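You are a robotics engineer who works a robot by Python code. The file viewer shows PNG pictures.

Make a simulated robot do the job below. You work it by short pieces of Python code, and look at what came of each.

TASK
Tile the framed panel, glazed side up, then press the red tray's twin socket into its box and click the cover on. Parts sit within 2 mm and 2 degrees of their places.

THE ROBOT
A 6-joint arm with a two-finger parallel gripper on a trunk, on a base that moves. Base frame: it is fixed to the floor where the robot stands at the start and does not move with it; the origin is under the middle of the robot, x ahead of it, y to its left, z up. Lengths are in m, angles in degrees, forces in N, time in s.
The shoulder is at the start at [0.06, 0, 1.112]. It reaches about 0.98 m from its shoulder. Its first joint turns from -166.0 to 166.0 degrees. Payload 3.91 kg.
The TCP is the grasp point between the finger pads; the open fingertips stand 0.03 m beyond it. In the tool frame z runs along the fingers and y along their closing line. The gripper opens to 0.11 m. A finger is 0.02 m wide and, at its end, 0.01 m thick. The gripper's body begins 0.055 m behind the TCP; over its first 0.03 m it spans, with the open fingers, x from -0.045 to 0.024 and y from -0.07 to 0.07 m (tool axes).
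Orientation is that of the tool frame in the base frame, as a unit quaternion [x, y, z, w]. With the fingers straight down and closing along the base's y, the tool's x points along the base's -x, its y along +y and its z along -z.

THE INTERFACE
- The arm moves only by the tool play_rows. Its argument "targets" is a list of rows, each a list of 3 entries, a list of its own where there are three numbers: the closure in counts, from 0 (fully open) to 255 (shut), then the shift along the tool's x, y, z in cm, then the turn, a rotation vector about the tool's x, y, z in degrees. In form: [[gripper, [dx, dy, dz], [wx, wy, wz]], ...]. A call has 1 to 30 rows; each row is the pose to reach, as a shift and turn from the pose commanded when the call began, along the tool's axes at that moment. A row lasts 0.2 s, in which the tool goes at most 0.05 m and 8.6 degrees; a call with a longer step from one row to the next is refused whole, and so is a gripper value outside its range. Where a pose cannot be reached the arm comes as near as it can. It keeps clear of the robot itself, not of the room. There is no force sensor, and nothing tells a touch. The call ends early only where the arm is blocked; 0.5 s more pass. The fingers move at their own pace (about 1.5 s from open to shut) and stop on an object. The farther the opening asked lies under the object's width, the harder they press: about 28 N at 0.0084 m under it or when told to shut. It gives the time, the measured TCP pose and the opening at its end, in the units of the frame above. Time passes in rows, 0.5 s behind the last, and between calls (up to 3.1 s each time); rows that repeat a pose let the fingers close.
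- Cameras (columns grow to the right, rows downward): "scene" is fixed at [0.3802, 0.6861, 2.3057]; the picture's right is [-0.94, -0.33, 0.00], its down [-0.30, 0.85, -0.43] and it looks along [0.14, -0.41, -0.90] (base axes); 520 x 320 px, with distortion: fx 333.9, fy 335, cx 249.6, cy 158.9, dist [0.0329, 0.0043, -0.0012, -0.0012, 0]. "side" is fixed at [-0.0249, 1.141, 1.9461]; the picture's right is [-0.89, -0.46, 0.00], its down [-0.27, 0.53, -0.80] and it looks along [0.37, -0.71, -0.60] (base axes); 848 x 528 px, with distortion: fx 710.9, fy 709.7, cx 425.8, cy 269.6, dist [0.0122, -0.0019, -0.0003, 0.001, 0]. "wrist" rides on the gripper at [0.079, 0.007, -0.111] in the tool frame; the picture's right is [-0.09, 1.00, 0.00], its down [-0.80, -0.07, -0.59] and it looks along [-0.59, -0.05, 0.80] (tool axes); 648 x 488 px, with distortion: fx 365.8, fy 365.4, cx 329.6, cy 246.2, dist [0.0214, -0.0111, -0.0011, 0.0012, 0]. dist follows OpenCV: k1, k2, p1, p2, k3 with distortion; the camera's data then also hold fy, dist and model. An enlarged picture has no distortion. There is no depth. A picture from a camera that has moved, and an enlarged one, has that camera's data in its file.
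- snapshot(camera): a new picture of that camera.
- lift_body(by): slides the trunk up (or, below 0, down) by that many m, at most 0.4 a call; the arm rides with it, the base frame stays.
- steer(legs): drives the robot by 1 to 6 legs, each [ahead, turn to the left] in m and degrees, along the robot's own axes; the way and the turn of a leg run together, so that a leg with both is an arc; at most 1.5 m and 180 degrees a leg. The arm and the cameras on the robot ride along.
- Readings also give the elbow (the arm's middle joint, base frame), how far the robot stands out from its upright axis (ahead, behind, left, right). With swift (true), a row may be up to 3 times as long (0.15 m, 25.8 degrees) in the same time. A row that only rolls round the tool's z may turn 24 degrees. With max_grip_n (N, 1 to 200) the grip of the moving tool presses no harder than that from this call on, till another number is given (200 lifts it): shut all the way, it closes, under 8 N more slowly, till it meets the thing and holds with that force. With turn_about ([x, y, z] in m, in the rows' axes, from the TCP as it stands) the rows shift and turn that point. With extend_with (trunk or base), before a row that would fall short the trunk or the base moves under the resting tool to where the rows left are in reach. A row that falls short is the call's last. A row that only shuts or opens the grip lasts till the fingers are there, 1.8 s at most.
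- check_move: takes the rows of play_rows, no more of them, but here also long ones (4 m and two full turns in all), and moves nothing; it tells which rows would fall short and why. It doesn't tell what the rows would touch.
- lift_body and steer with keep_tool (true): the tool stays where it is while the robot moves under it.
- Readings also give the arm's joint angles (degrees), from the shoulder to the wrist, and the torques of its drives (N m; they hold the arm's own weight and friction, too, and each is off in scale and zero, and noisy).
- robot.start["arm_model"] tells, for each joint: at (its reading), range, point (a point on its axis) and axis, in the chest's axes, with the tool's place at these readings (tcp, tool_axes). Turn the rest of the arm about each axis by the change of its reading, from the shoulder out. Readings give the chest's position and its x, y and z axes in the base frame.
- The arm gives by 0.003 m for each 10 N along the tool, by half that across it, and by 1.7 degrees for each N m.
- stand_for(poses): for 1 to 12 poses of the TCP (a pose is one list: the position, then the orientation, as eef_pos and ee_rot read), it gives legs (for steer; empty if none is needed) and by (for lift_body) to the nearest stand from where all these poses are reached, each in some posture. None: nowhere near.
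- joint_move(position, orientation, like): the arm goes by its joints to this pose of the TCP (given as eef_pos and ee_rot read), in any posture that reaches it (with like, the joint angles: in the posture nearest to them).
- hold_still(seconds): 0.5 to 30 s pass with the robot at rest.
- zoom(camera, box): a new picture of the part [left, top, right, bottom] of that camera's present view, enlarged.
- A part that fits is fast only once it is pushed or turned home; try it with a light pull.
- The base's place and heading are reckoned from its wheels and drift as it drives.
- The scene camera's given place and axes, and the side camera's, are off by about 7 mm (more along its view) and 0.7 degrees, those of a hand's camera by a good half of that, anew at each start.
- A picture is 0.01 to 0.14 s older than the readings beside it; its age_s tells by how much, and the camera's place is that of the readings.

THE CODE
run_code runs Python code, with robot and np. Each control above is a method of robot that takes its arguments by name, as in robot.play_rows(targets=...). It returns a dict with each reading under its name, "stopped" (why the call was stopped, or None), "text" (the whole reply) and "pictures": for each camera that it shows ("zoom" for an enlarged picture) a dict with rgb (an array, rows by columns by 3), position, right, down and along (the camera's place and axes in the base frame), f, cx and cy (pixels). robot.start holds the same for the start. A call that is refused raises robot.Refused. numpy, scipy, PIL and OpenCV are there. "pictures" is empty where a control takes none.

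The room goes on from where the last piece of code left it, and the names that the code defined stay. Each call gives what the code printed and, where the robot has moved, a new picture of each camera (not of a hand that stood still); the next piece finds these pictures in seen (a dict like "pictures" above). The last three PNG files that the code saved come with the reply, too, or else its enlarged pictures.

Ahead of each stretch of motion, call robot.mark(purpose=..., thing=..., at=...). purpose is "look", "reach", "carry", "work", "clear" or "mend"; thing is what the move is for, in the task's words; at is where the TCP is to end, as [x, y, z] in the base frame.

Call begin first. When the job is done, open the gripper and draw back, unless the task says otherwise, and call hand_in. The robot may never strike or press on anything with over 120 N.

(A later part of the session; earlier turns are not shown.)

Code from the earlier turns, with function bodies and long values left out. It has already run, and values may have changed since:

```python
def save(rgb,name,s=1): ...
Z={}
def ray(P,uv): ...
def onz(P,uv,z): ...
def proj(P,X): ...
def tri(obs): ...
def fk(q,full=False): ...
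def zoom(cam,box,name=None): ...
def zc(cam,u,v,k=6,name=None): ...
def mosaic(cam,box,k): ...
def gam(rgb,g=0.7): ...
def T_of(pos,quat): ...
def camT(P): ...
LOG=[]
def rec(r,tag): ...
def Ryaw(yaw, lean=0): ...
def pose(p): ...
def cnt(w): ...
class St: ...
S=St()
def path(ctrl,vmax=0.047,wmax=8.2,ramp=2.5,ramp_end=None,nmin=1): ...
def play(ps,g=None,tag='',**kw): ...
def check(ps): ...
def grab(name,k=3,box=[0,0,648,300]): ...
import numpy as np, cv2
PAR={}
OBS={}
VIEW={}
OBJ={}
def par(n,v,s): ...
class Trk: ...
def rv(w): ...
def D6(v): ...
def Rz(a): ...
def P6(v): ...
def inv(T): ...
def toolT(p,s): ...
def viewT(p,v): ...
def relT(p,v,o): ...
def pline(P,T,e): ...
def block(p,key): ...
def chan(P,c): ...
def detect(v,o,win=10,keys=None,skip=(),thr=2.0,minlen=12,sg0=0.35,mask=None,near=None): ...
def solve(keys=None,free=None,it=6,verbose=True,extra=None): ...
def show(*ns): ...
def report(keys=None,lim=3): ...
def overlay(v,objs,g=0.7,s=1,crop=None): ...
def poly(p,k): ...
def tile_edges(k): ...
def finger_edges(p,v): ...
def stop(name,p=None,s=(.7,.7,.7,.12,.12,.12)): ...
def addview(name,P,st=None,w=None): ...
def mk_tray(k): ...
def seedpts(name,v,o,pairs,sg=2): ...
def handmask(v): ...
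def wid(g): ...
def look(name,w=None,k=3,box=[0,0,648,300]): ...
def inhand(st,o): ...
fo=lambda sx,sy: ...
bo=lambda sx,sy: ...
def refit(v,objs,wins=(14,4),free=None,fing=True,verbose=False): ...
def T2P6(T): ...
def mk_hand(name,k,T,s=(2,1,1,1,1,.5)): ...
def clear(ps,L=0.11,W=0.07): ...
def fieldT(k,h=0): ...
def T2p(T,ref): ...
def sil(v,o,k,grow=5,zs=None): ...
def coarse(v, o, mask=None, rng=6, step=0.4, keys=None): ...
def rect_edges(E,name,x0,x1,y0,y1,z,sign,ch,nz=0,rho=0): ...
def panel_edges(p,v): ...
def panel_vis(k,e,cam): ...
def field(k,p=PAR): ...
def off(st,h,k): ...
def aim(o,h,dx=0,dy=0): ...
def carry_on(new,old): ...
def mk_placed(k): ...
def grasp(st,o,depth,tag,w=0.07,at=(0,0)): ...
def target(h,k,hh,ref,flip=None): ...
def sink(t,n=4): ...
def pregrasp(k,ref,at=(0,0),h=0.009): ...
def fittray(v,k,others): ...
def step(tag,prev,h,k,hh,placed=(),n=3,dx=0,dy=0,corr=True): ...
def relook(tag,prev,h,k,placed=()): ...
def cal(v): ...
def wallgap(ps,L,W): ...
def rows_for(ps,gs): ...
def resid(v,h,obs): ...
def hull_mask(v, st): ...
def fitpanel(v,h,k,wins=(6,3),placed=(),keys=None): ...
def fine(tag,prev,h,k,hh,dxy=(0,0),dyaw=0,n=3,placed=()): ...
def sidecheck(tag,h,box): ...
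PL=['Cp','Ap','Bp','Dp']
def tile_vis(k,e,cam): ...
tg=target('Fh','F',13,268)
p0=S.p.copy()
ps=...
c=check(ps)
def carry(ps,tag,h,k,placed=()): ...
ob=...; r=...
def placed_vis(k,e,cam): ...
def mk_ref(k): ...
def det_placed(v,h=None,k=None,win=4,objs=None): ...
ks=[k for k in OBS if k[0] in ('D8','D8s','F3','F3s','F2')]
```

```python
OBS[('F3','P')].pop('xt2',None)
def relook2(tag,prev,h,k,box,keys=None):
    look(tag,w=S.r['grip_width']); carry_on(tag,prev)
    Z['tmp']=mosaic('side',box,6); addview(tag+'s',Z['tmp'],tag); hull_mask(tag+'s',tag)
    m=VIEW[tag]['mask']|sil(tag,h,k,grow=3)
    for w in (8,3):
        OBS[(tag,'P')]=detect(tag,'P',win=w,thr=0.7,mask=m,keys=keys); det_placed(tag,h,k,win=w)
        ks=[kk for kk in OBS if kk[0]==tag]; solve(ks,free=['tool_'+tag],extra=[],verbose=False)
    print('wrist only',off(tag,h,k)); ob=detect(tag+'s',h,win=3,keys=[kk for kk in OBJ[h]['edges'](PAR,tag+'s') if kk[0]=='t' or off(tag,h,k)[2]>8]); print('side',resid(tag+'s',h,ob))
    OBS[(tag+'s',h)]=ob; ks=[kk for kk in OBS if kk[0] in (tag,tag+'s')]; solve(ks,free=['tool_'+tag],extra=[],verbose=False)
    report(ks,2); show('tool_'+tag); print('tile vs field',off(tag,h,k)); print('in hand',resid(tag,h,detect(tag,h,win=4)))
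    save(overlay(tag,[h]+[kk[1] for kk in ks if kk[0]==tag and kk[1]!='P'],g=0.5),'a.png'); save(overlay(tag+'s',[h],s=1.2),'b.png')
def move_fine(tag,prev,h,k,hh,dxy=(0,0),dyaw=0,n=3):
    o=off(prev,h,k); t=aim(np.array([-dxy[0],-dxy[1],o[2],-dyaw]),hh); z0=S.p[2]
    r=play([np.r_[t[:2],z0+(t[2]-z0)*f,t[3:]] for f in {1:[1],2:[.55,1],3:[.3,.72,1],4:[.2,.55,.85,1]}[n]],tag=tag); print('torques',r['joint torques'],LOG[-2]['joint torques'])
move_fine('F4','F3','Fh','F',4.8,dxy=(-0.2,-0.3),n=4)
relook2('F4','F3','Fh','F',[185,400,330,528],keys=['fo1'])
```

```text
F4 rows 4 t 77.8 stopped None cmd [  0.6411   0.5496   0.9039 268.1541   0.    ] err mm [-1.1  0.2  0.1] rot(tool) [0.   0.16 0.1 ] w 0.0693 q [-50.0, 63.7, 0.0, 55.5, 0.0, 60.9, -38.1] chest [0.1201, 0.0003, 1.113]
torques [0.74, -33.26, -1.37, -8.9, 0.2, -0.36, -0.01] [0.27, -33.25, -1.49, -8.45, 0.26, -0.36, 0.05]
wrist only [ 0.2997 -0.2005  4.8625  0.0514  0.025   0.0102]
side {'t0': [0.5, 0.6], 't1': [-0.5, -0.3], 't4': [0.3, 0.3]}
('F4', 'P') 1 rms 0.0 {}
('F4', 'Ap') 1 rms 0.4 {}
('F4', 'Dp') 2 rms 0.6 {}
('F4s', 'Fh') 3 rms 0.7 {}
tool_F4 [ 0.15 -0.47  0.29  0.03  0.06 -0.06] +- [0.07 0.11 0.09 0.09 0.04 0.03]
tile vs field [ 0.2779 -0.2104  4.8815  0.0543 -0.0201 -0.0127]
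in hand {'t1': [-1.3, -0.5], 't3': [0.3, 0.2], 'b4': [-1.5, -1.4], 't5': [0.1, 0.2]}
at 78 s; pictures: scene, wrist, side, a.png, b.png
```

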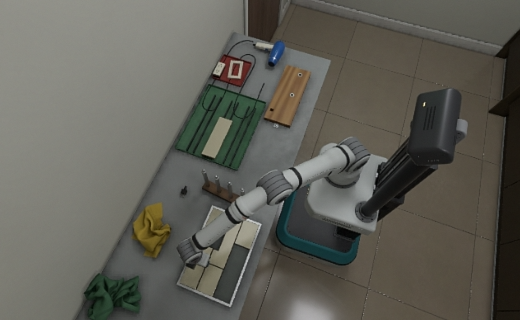

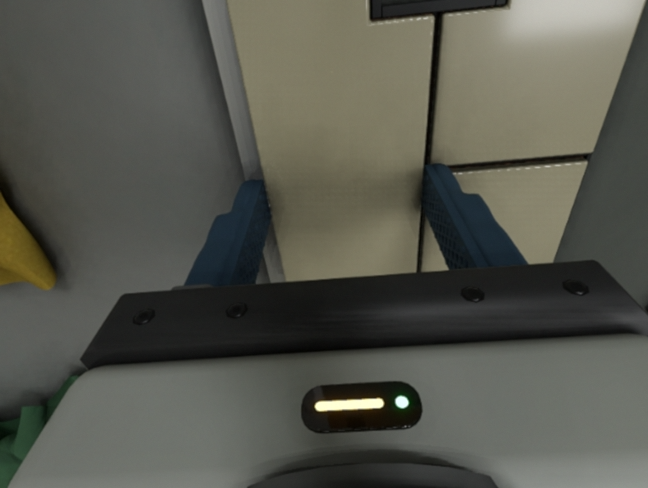

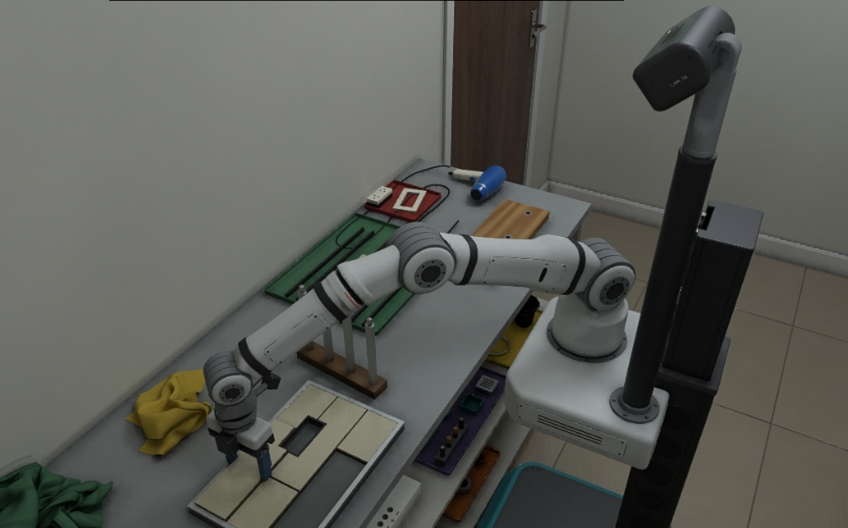

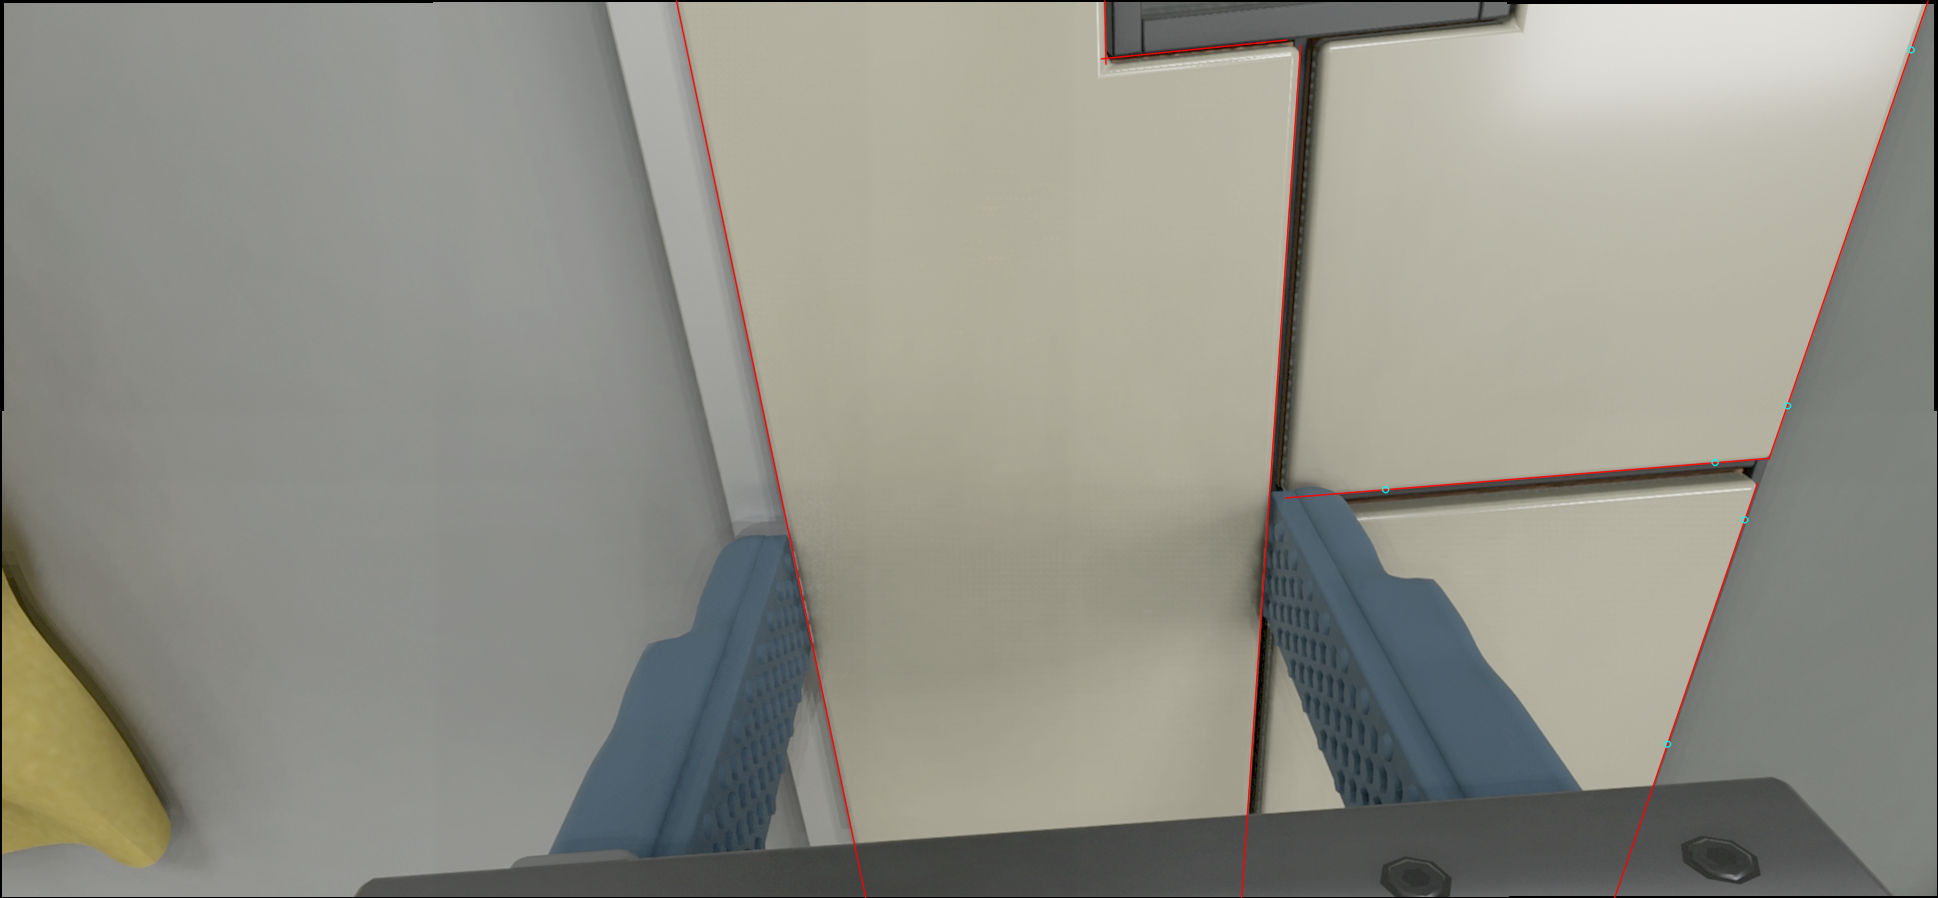

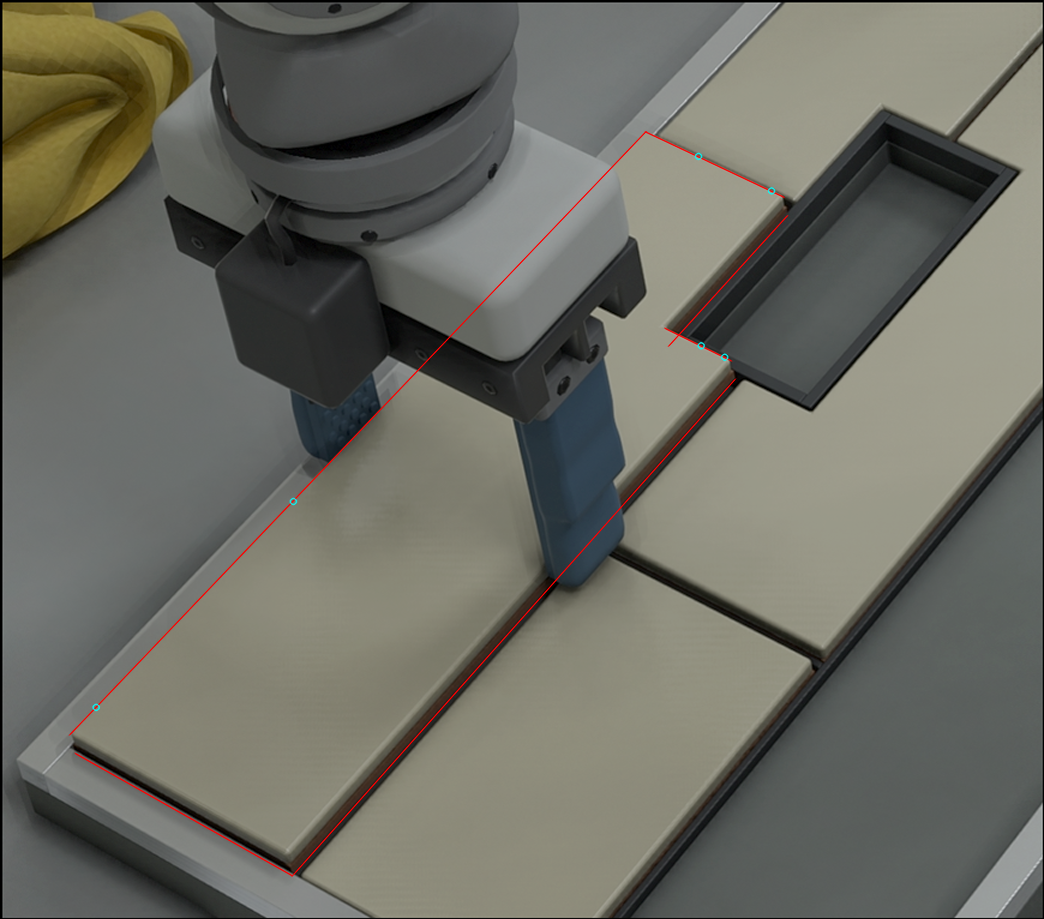

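```python
robot.mark(purpose='clear',thing='long corner-notched tile',at=list(S.p[:3]))
r=play([S.p],g=cnt(0.077),tag='F5')
mk_ref('F'); PL=['Cp','Ap','Bp','Dp','Fp']
stop('F5'); ob=sidecheck('F5','Fp',[185,400,330,528]); save(gam(Z['tmp']['rgb'],0.7),'b.png',1.2)
```

```text
F5 rows 1 t 78.5 stopped None cmd [  0.6411   0.5496   0.9039 268.1541   0.    ] err mm [-0.7  0.2 -0.2] rot(tool) [0.08 0.24 0.1 ] w 0.0778 q [-50.1, 63.6, 0.0, 55.5, 0.0, 61.0, -38.1] chest [0.12, 0.0002, 1.113]
side {'t0': [0.8, 0.6], 't1': [-1.5, -1.7], 't4': [0.6, 0.5]}
at 79 s; pictures: scene, wrist, side, b.png
```

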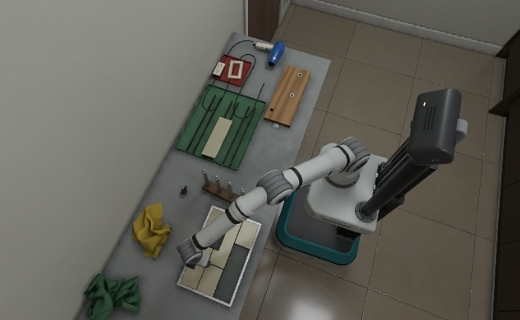

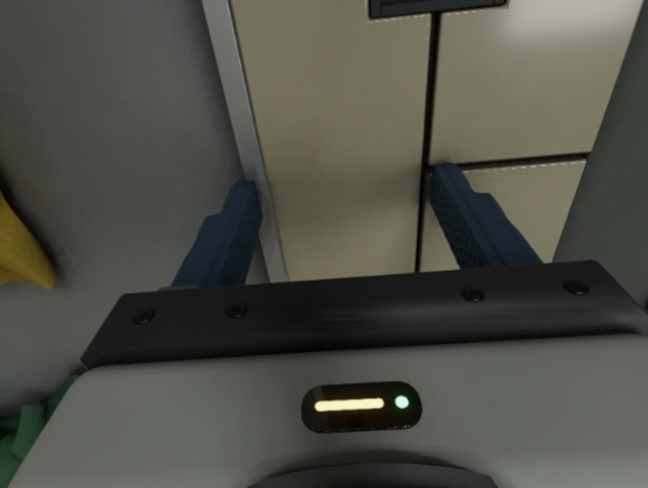

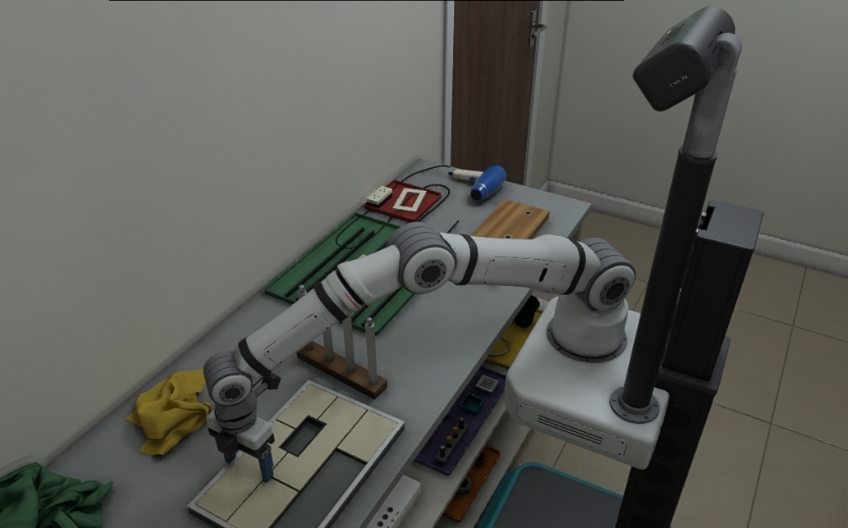

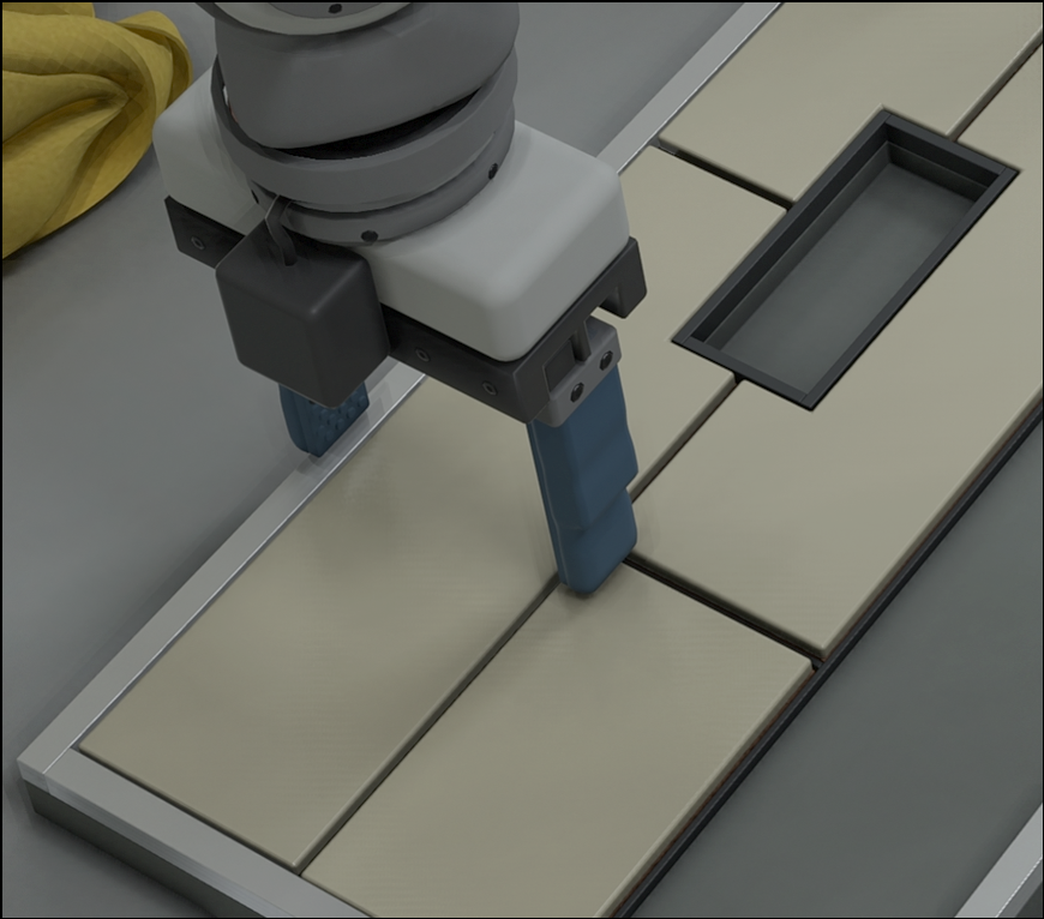

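```python
tg=pregrasp('E',268,(0,0)); print(tg)
robot.mark(purpose='reach',thing='long plain tile',at=list(tg[:3]-[0,0,0.012]))
p0=S.p.copy()
ps=path([[p0[0],p0[1],1.0,p0[3]],[0.645,0.52,1.15,p0[3]],[0.70,0.2,1.17,tg[3]],[0.775,-0.01,1.09,tg[3]],[tg[0],tg[1],0.96,tg[3]],tg],ramp=2,ramp_end=4)
c=check(ps); print(len(ps),clear(ps,0.02,0.09),c)
if clear(ps,0.02,0.09)[0]>0.03 and 'every row' in c:
    r=play(ps,tag='E1'); look('E1'); refit('E1','E',wins=(12,3),fing=False); show('tool_E1'); print(inhand('E1','E'))
    save(overlay('E1',['E','fing']),'a.png')
    Z['S5']=mosaic('side',[185,372,410,528],6); addview('S5',Z['S5']); save(gam(Z['S5']['rgb'],0.6),'b.png')
```

```text
[  0.7801  -0.0194   0.9136 267.8266   0.    ]
23 (0.068, array([  0.705,   0.214,   1.152, 267.879,   0.   ])) every row is in reach
E1 rows 23 t 83.6 stopped None cmd [  0.7801  -0.0194   0.9136 267.8266   0.    ] err mm [-0.2  0.1 -0.4] rot(tool) [ 0.    0.16 -0.23] w 0.0778 q [1.8, 46.5, 0.0, 89.9, -0.1, 43.7, -89.9] chest [0.12, 0.0001, 1.113]
tool_E1 [-0.    0.67 -0.39 -0.02  0.08 -0.27] +- [0.7  0.1  0.13 0.12 0.09 0.03]
[[ 0.0048 -1.      0.0014 -0.0001]
 [-1.     -0.0048  0.0003 -0.0007]
 [-0.0003 -0.0014 -1.      0.0394]
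 [ 0.      0.      0.      1.    ]]
at 84 s; pictures: scene, wrist, side, a.png, b.png
```

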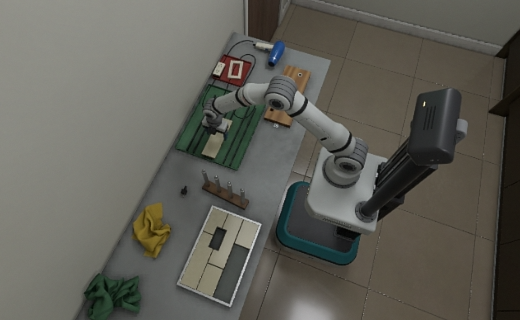

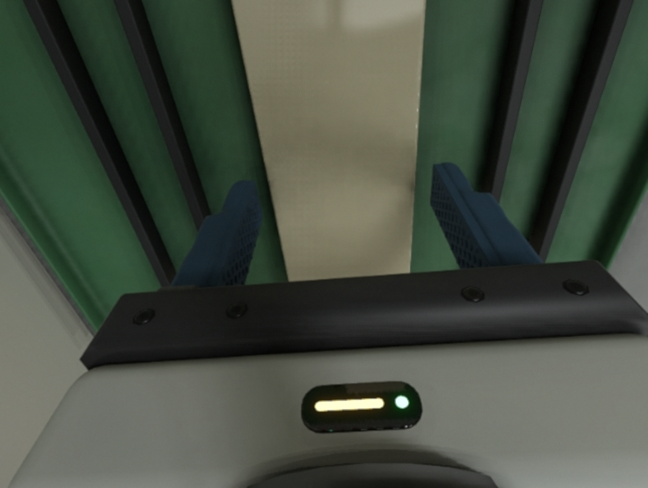

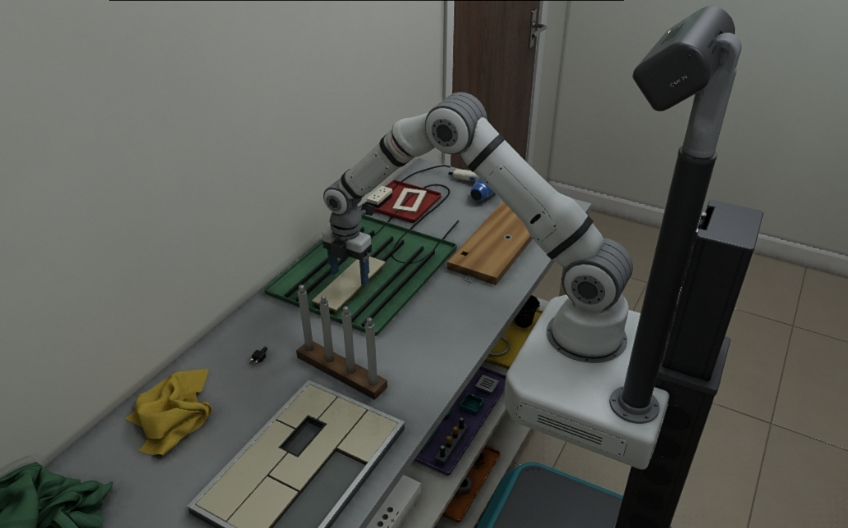

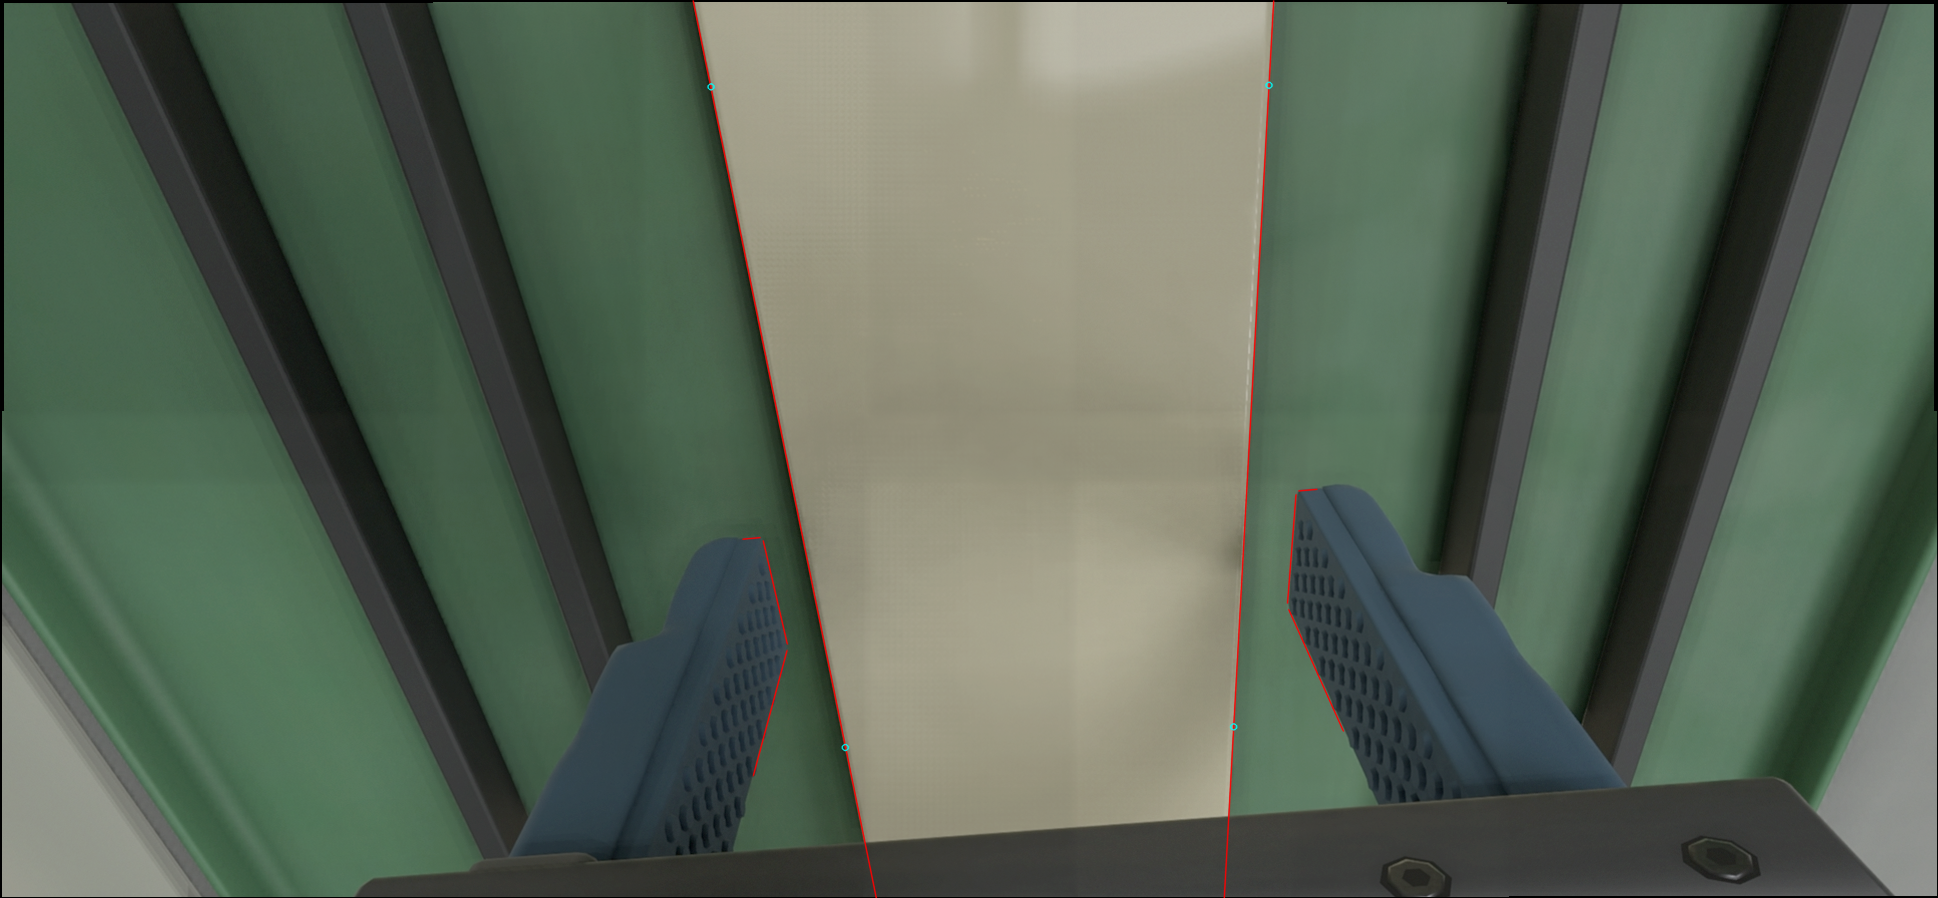

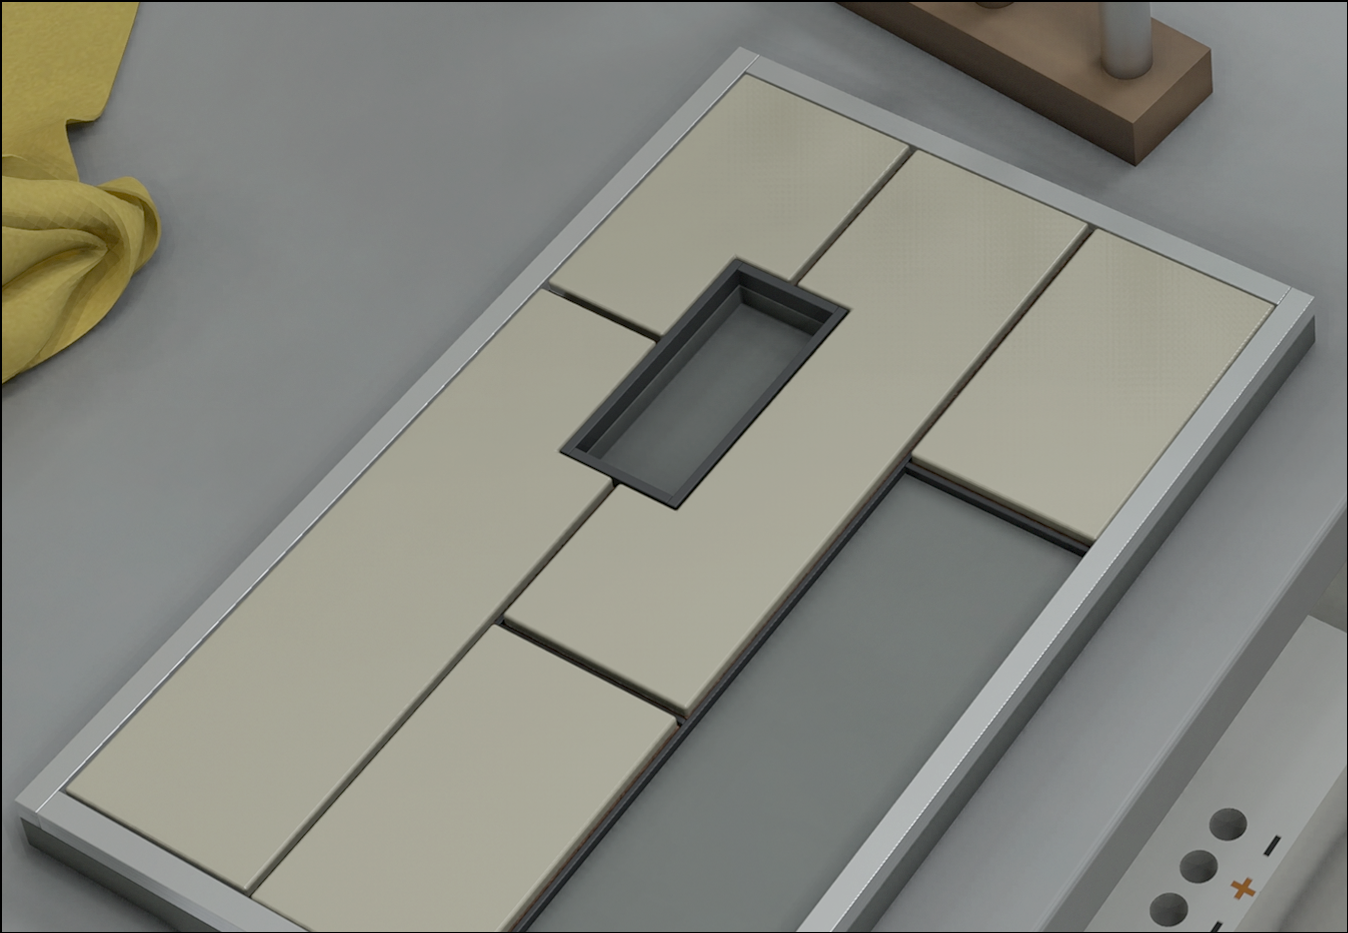

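```python
def grasp(st,o,depth,tag,w=0.07,at=(0,0)):
    T=inhand(st,o); c=T[:3,:3]@np.array([at[0],at[1],0])*1e-3+T[:3,3]
    d=c-[0,0,0.03-depth*1e-3]; t=S.p.copy(); t[:3]+=pose(S.p)[:3,:3]@d
    t[3]-=0.4*np.degrees(np.arctan(T[1,1]/T[0,1]))
    a=t.copy(); a[2]=S.p[2]+(t[2]-S.p[2])*0.3; b=t.copy(); b[2]=S.p[2]+(t[2]-S.p[2])*0.78
    return play([a,b,t,t,t],g=[S.g]*4+[cnt(w-0.012)],tag=tag)
r=grasp('E1','E',2.7,'E2')
look('E2',w=r['grip_width']); carry_on('E2','E1')
mk_hand('Eh','E',inhand('E2','E'),s=(1,1.2,1,.15,.15,.5)); refit('E2',['Eh'],wins=(10,3),free=['hEh'],fing=False); show('hEh'); print(OBJ['Eh']['pose'](PAR),OBS[('E2','Eh')].keys()); report([('E2','Eh')])
det_placed('S5',win=2.5); ks=[k for k in OBS if k[0] in ('D8','D8s','F3s','S5') and k[1]!='Fh']
solve(ks,free=['qA','qB','qC','qD','qF'],extra=[]); show('qA','qB','qC','qD','qF')
```

```text
E2 rows 5 t 85.2 stopped None cmd [  0.7808  -0.0194   0.9015 267.7166   0.    ] err mm [-1.5  1.6 -0.3] rot(tool) [0.   0.16 0.07] w 0.0694 q [1.8, 47.7, 0.0, 89.6, -0.1, 42.8, -89.3] chest [0.12, 0.0001, 1.113]
hEh [-0.01  0.   -0.21  0.06  0.    0.39] +- [0.04 1.2  0.12 0.1  0.15 0.03]
[[-0.004  -1.      0.0026  0.    ]
 [-1.      0.004   0.0003  0.    ]
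 [-0.0003 -0.0026 -1.      0.0275]
 [ 0.      0.      0.      1.    ]] dict_keys(['t1', 't3'])
('E2', 'Eh') 2 rms 0.2 {}
chi2/n 0.20 n 78 params 30
qA [ 0.18  0.41 -0.02  0.11 -0.   -0.  ] +- [0.1  0.09 0.14 0.06 0.02 0.02]
qB [-0.09 -0.41 -0.19  0.03  0.01 -0.  ] +- [0.07 0.04 0.08 0.05 0.02 0.02]
qC [-0.1  -0.31 -0.15  0.07  0.    0.  ] +- [0.04 0.04 0.05 0.05 0.02 0.02]
qD [ 0.02 -0.28 -0.21  0.05  0.01 -0.  ] +- [0.03 0.03 0.05 0.02 0.02 0.02]
qF [-0.36 -0.18 -0.01  0.1  -0.   -0.  ] +- [0.13 0.12 0.14 0.06 0.02 0.02]
at 85 s; pictures: scene, wrist, side, 529_zoom.png, 530_zoom.png, 531_zoom.png
```

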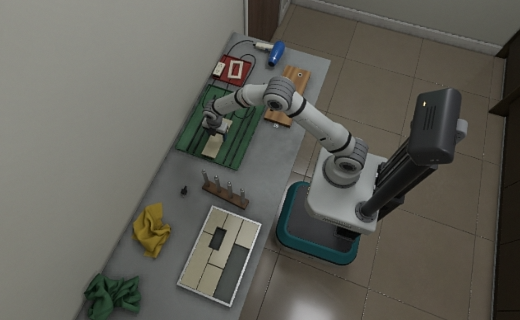

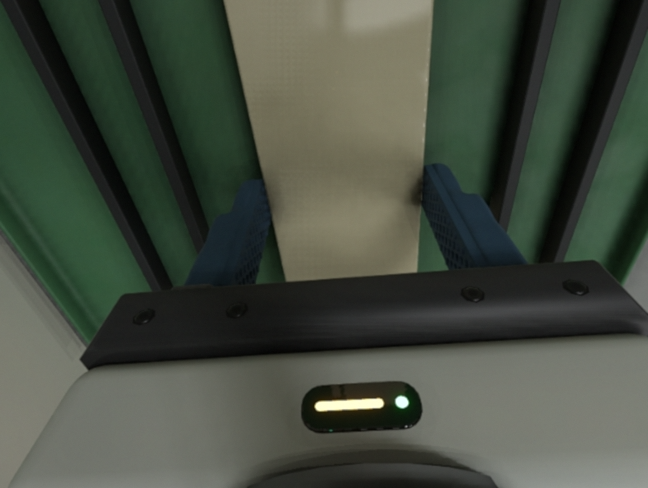

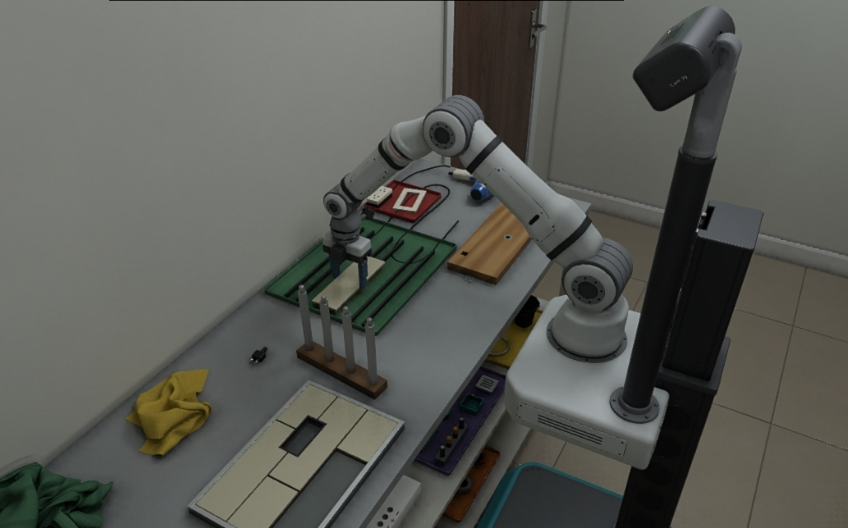

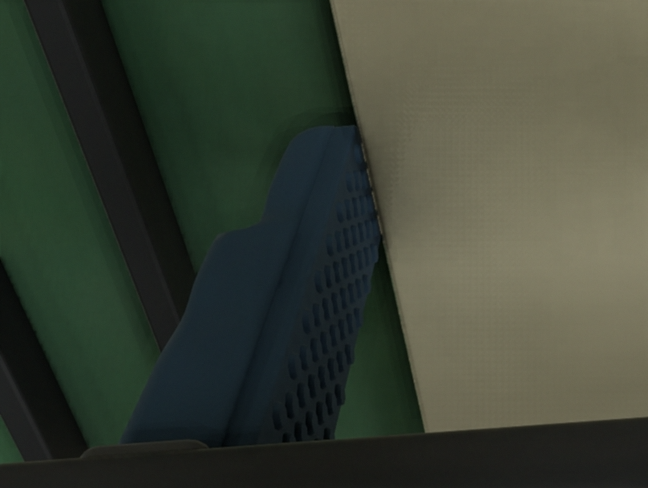

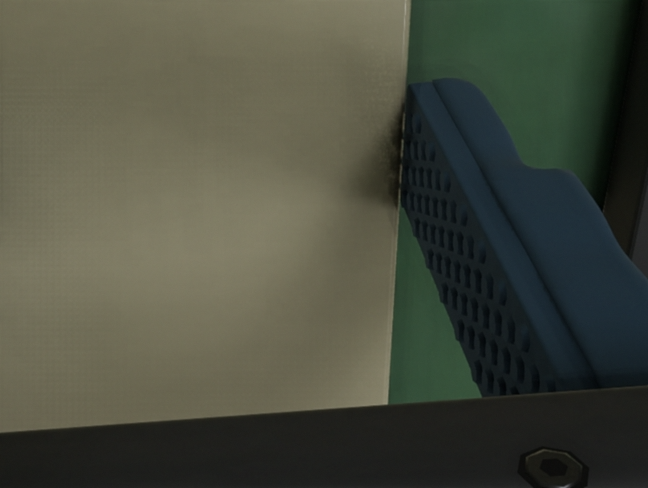

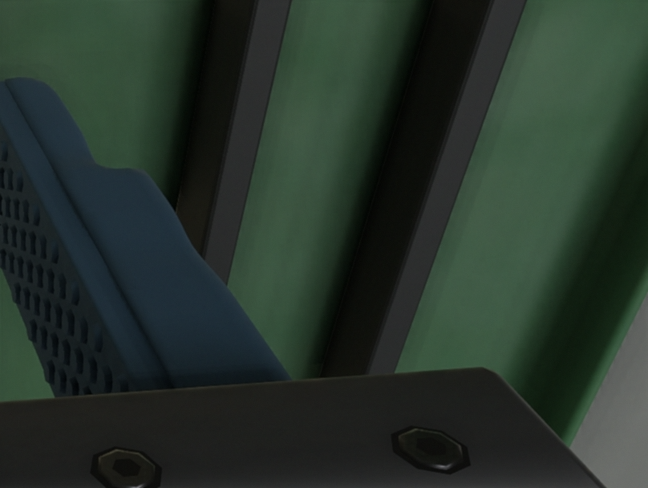

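```python
tg=target('Eh','E',13,268); print(tg)
robot.mark(purpose='carry',thing='long plain tile',at=list(tg[:3]-[0,0,0.008]))
p0=S.p.copy()
ps=path([[p0[0],p0[1],1.0,p0[3]],[0.755,0.0,1.16,p0[3]],[0.62,0.26,1.17,tg[3]],[0.505,0.53,1.14,tg[3]],[tg[0],tg[1],0.98,tg[3]],tg],ramp=3.5,ramp_end=5)
c=check(ps); print(len(ps),clear(ps,0.225,0.072),c)
if clear(ps,0.225,0.072)[0]>0.03 and 'every row' in c:
    r=play(ps,tag='E3'); look('E3',w=r['grip_width'])
    m=VIEW['E3']['mask']|sil('E3','Eh','E',grow=3)
    for w in (9,3):
        OBS[('E3','P')]=detect('E3','P',win=w,thr=0.7,mask=m,keys=['fo3','fo1','fj1']); det_placed('E3','Eh','E',win=w)
        solve([k for k in OBS if k[0]=='E3'],free=['tool_E3'],extra=[],verbose=False)
    report([k for k in OBS if k[0]=='E3'],2); show('tool_E3'); print(off('E3','Eh','E'),resid('E3','Eh',detect('E3','Eh',win=4)))
    save(overlay('E3',['Eh','Ap','Dp','Fp'],g=0.5),'a.png')
    ob=sidecheck('E3','Eh',[250,415,400,528])
    addview('E3c',mosaic('scene',[190,235,265,312],6),'E3'); hull_mask('E3c','E3'); obc=detect('E3c','Eh',win=3); print('scene',resid('E3c','Eh',obc)); save(overlay('E3c',['Eh'],s=2),'c.png')
```

```text
[  0.4951   0.5493   0.9117 267.6144   0.    ]
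25 (0.065, array([  0.561,   0.399,   1.147, 267.616,   0.   ])) every row is in reach
E3 rows 25 t 91.4 stopped None cmd [  0.4951   0.5493   0.9117 267.6144   0.    ] err mm [-3.2  1.6 -0.4] rot(tool) [ 0.    0.16 -0.03] w 0.0694 q [-60.4, 50.5, 0.0, 81.5, 0.1, 48.0, -27.3] chest [0.1198, 0.0002, 1.113]
('E3', 'P') 3 rms 2.3 {'fj1': [1.1, 1.3], 'fo3': [1.1, -0.2]}
('E3', 'Ap') 1 rms 1.3 {}
('E3', 'Dp') 3 rms 0.5 {}
('E3', 'Fp') 1 rms 2.4 {'t1': [-1.0, -0.8]}
tool_E3 [-1.79  0.6   1.94  0.29  0.09  0.08] +- [0.11 0.07 0.11 0.05 0.06 0.04]
[-0.4605  1.8147 11.0551 -0.0829  0.0428 -0.2775] {'t1': [0.1, 0.1], 't3': [-0.8, -2.9]}
side {'t1': [0.9, -0.3], 'b3': [-0.5, -1.4]}
scene {'t1': [-1.3, -1.2]}
at 91 s; pictures: scene, wrist, side, a.png, b.png, c.png
```

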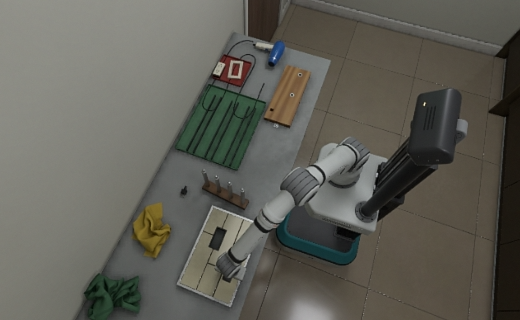

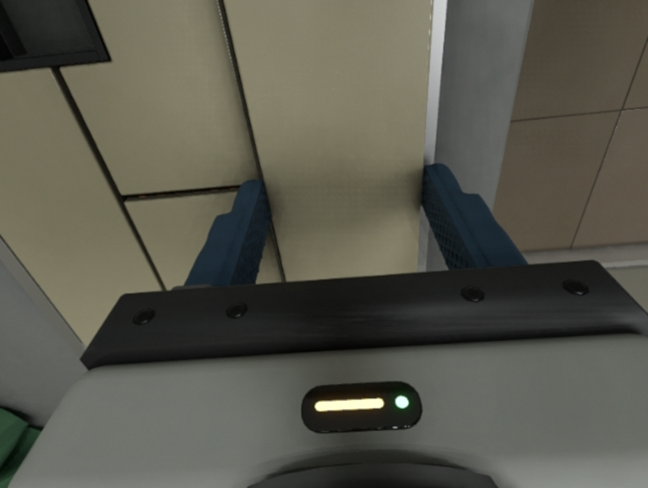

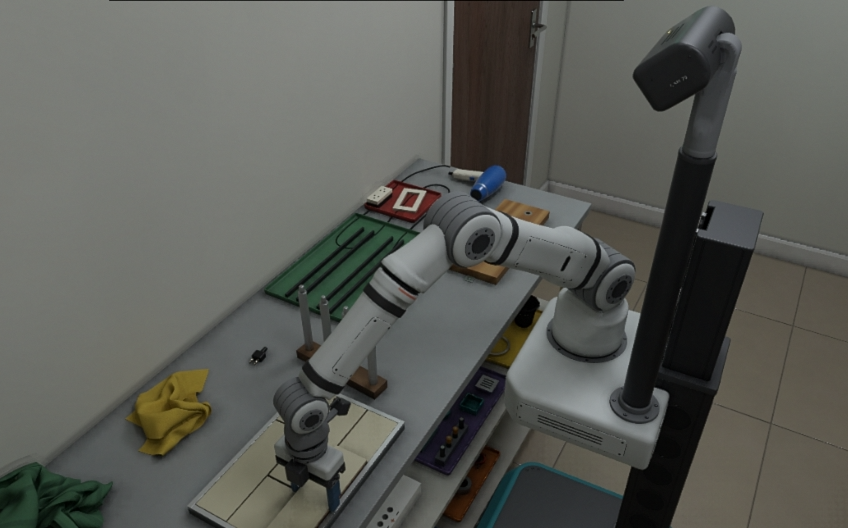

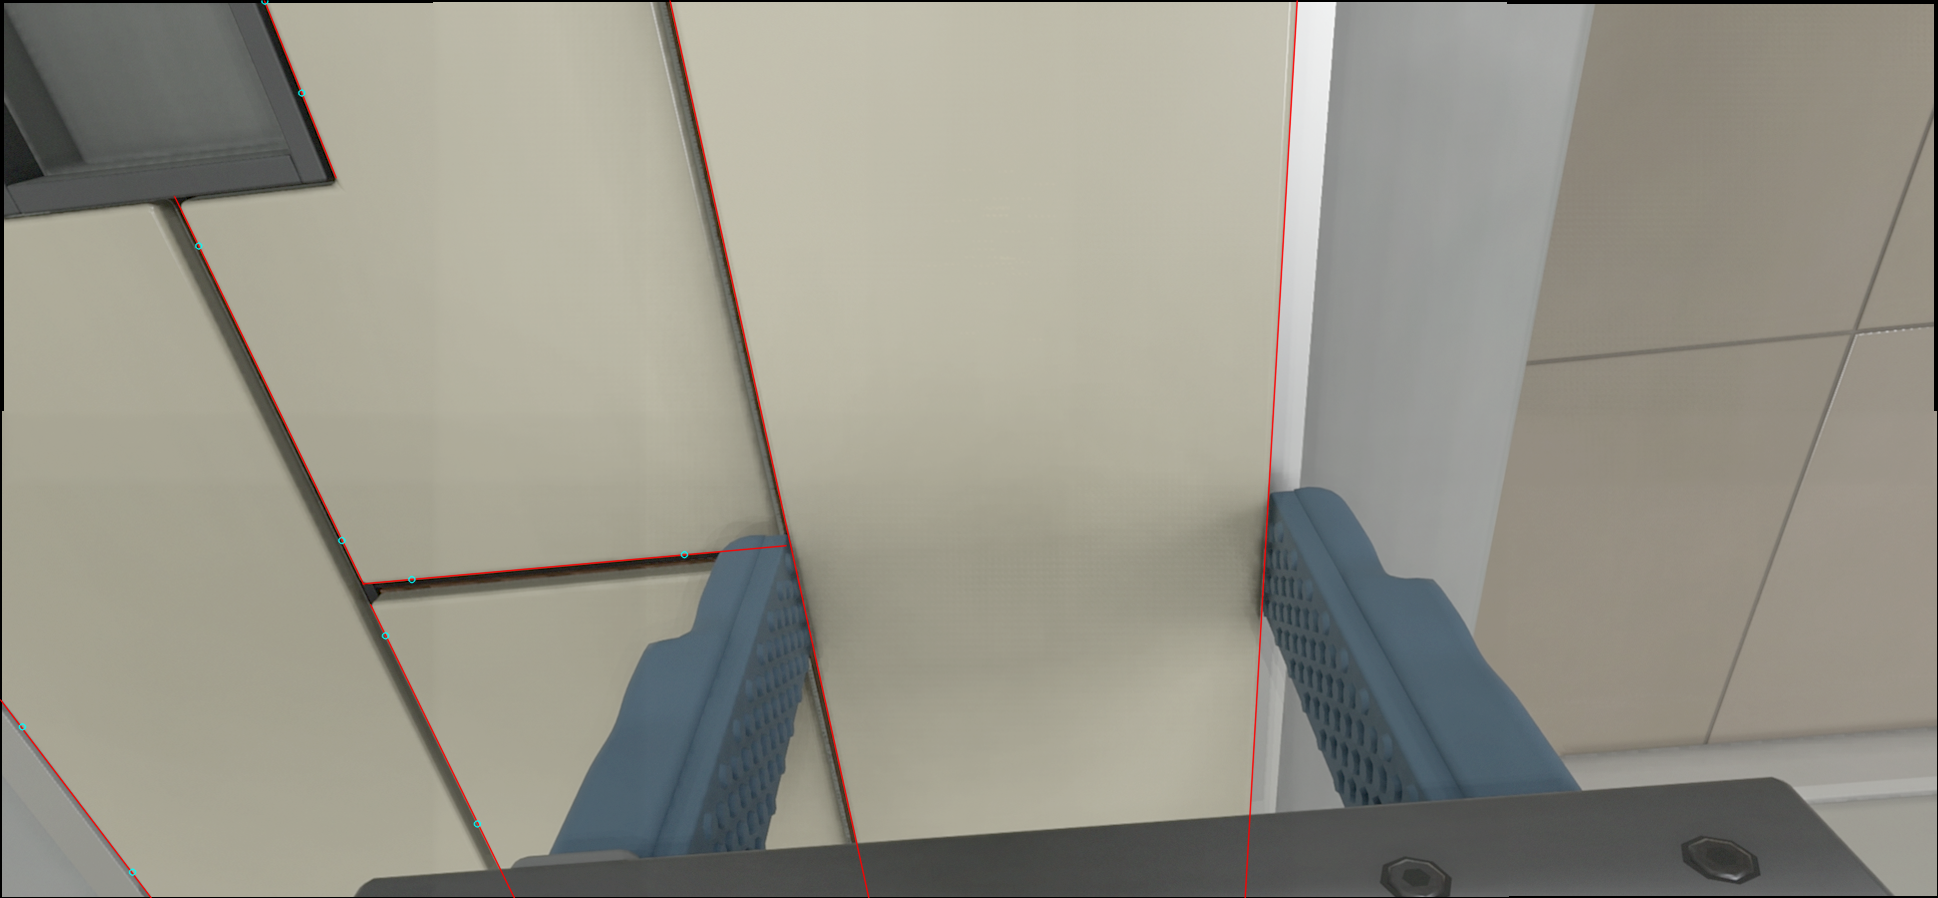

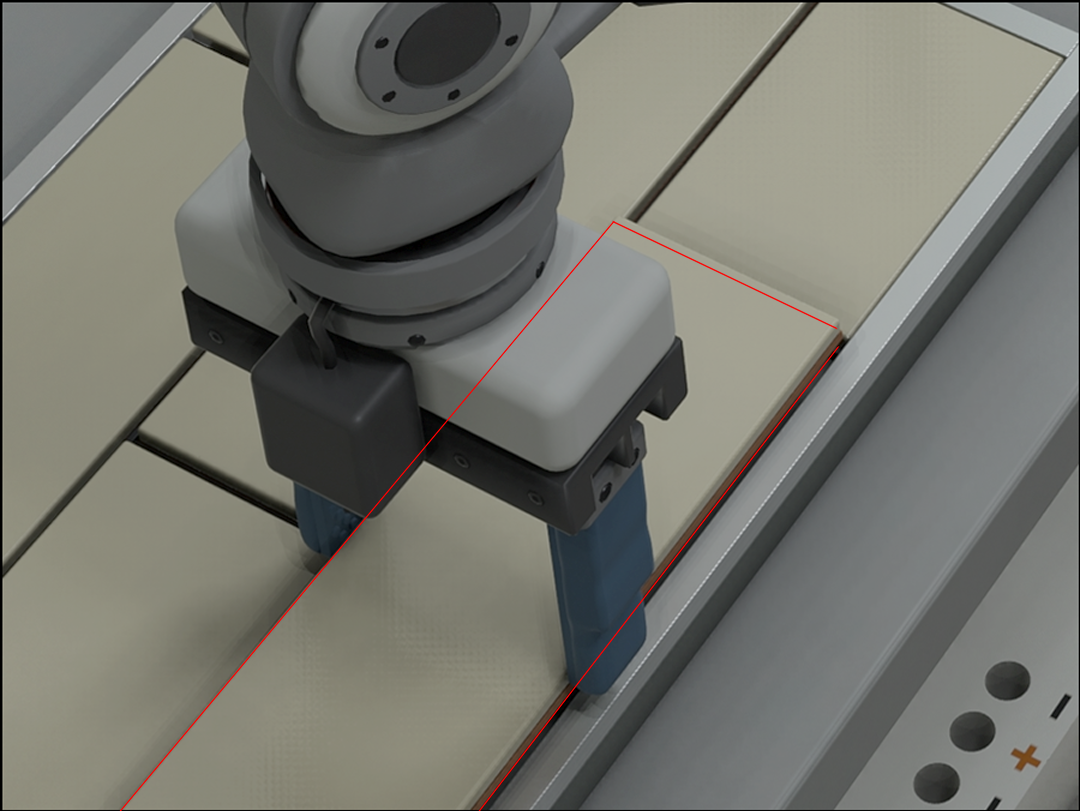

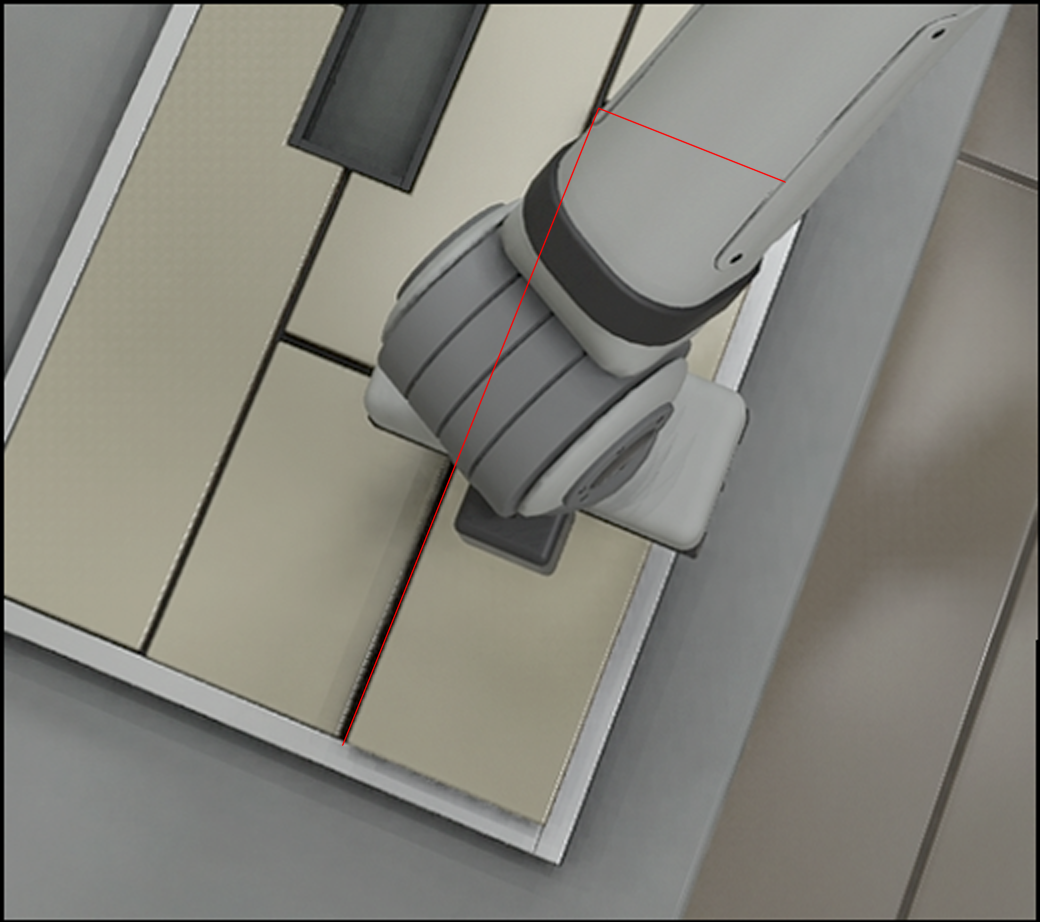

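```python
OBS.pop(('E3','Fp'),None)
for w in (4,3):
    OBS[('E3','P')]=detect('E3','P',win=w,thr=0.6,mask=m,keys=['fo3','fo1','fj1','xi3','xj2','xj1']); det_placed('E3','Eh','E',win=w,objs=['Ap','Dp'])
    solve([k for k in OBS if k[0]=='E3'],free=['tool_E3'],extra=[],verbose=False)
report([k for k in OBS if k[0]=='E3'],1.5); show('tool_E3'); print(off('E3','Eh','E'),list(OBS[('E3','P')]))
save(overlay('E3',['P'],g=0.5,crop=[0,0,1400,898]),'a.png')
save(overlay('E3s',['Eh'],s=5,g=0.6,crop=[490,150,730,330]),'b.png')
def scene_vis(k,e,cam):
    r=(cam-e[0]); s=r[:2]@e[5]/abs(r[2]); return s<0.1 if k[0]=='t' else s>0.02
OBJ['Ehc']=dict(OBJ['Eh'],vis=scene_vis)
save(overlay('E3c',['Ehc'],s=7,g=0.6,crop=[150,330,300,440]),'c.png')
```

```text
('E3', 'P') 4 rms 2.0 {'fo1': [-1.3, -1.3], 'fo3': [1.0, -0.2]}
('E3', 'Ap') 1 rms 0.8 {}
('E3', 'Dp') 3 rms 0.4 {}
tool_E3 [-1.8   0.51  1.87  0.21  0.1   0.07] +- [0.11 0.06 0.11 0.05 0.06 0.04]
[-0.414   1.8129 11.1345 -0.0681  0.0282 -0.1947] ['fj1', 'fo1', 'fo3', 'xi3']
at 91 s; pictures: a.png, b.png, c.png
```

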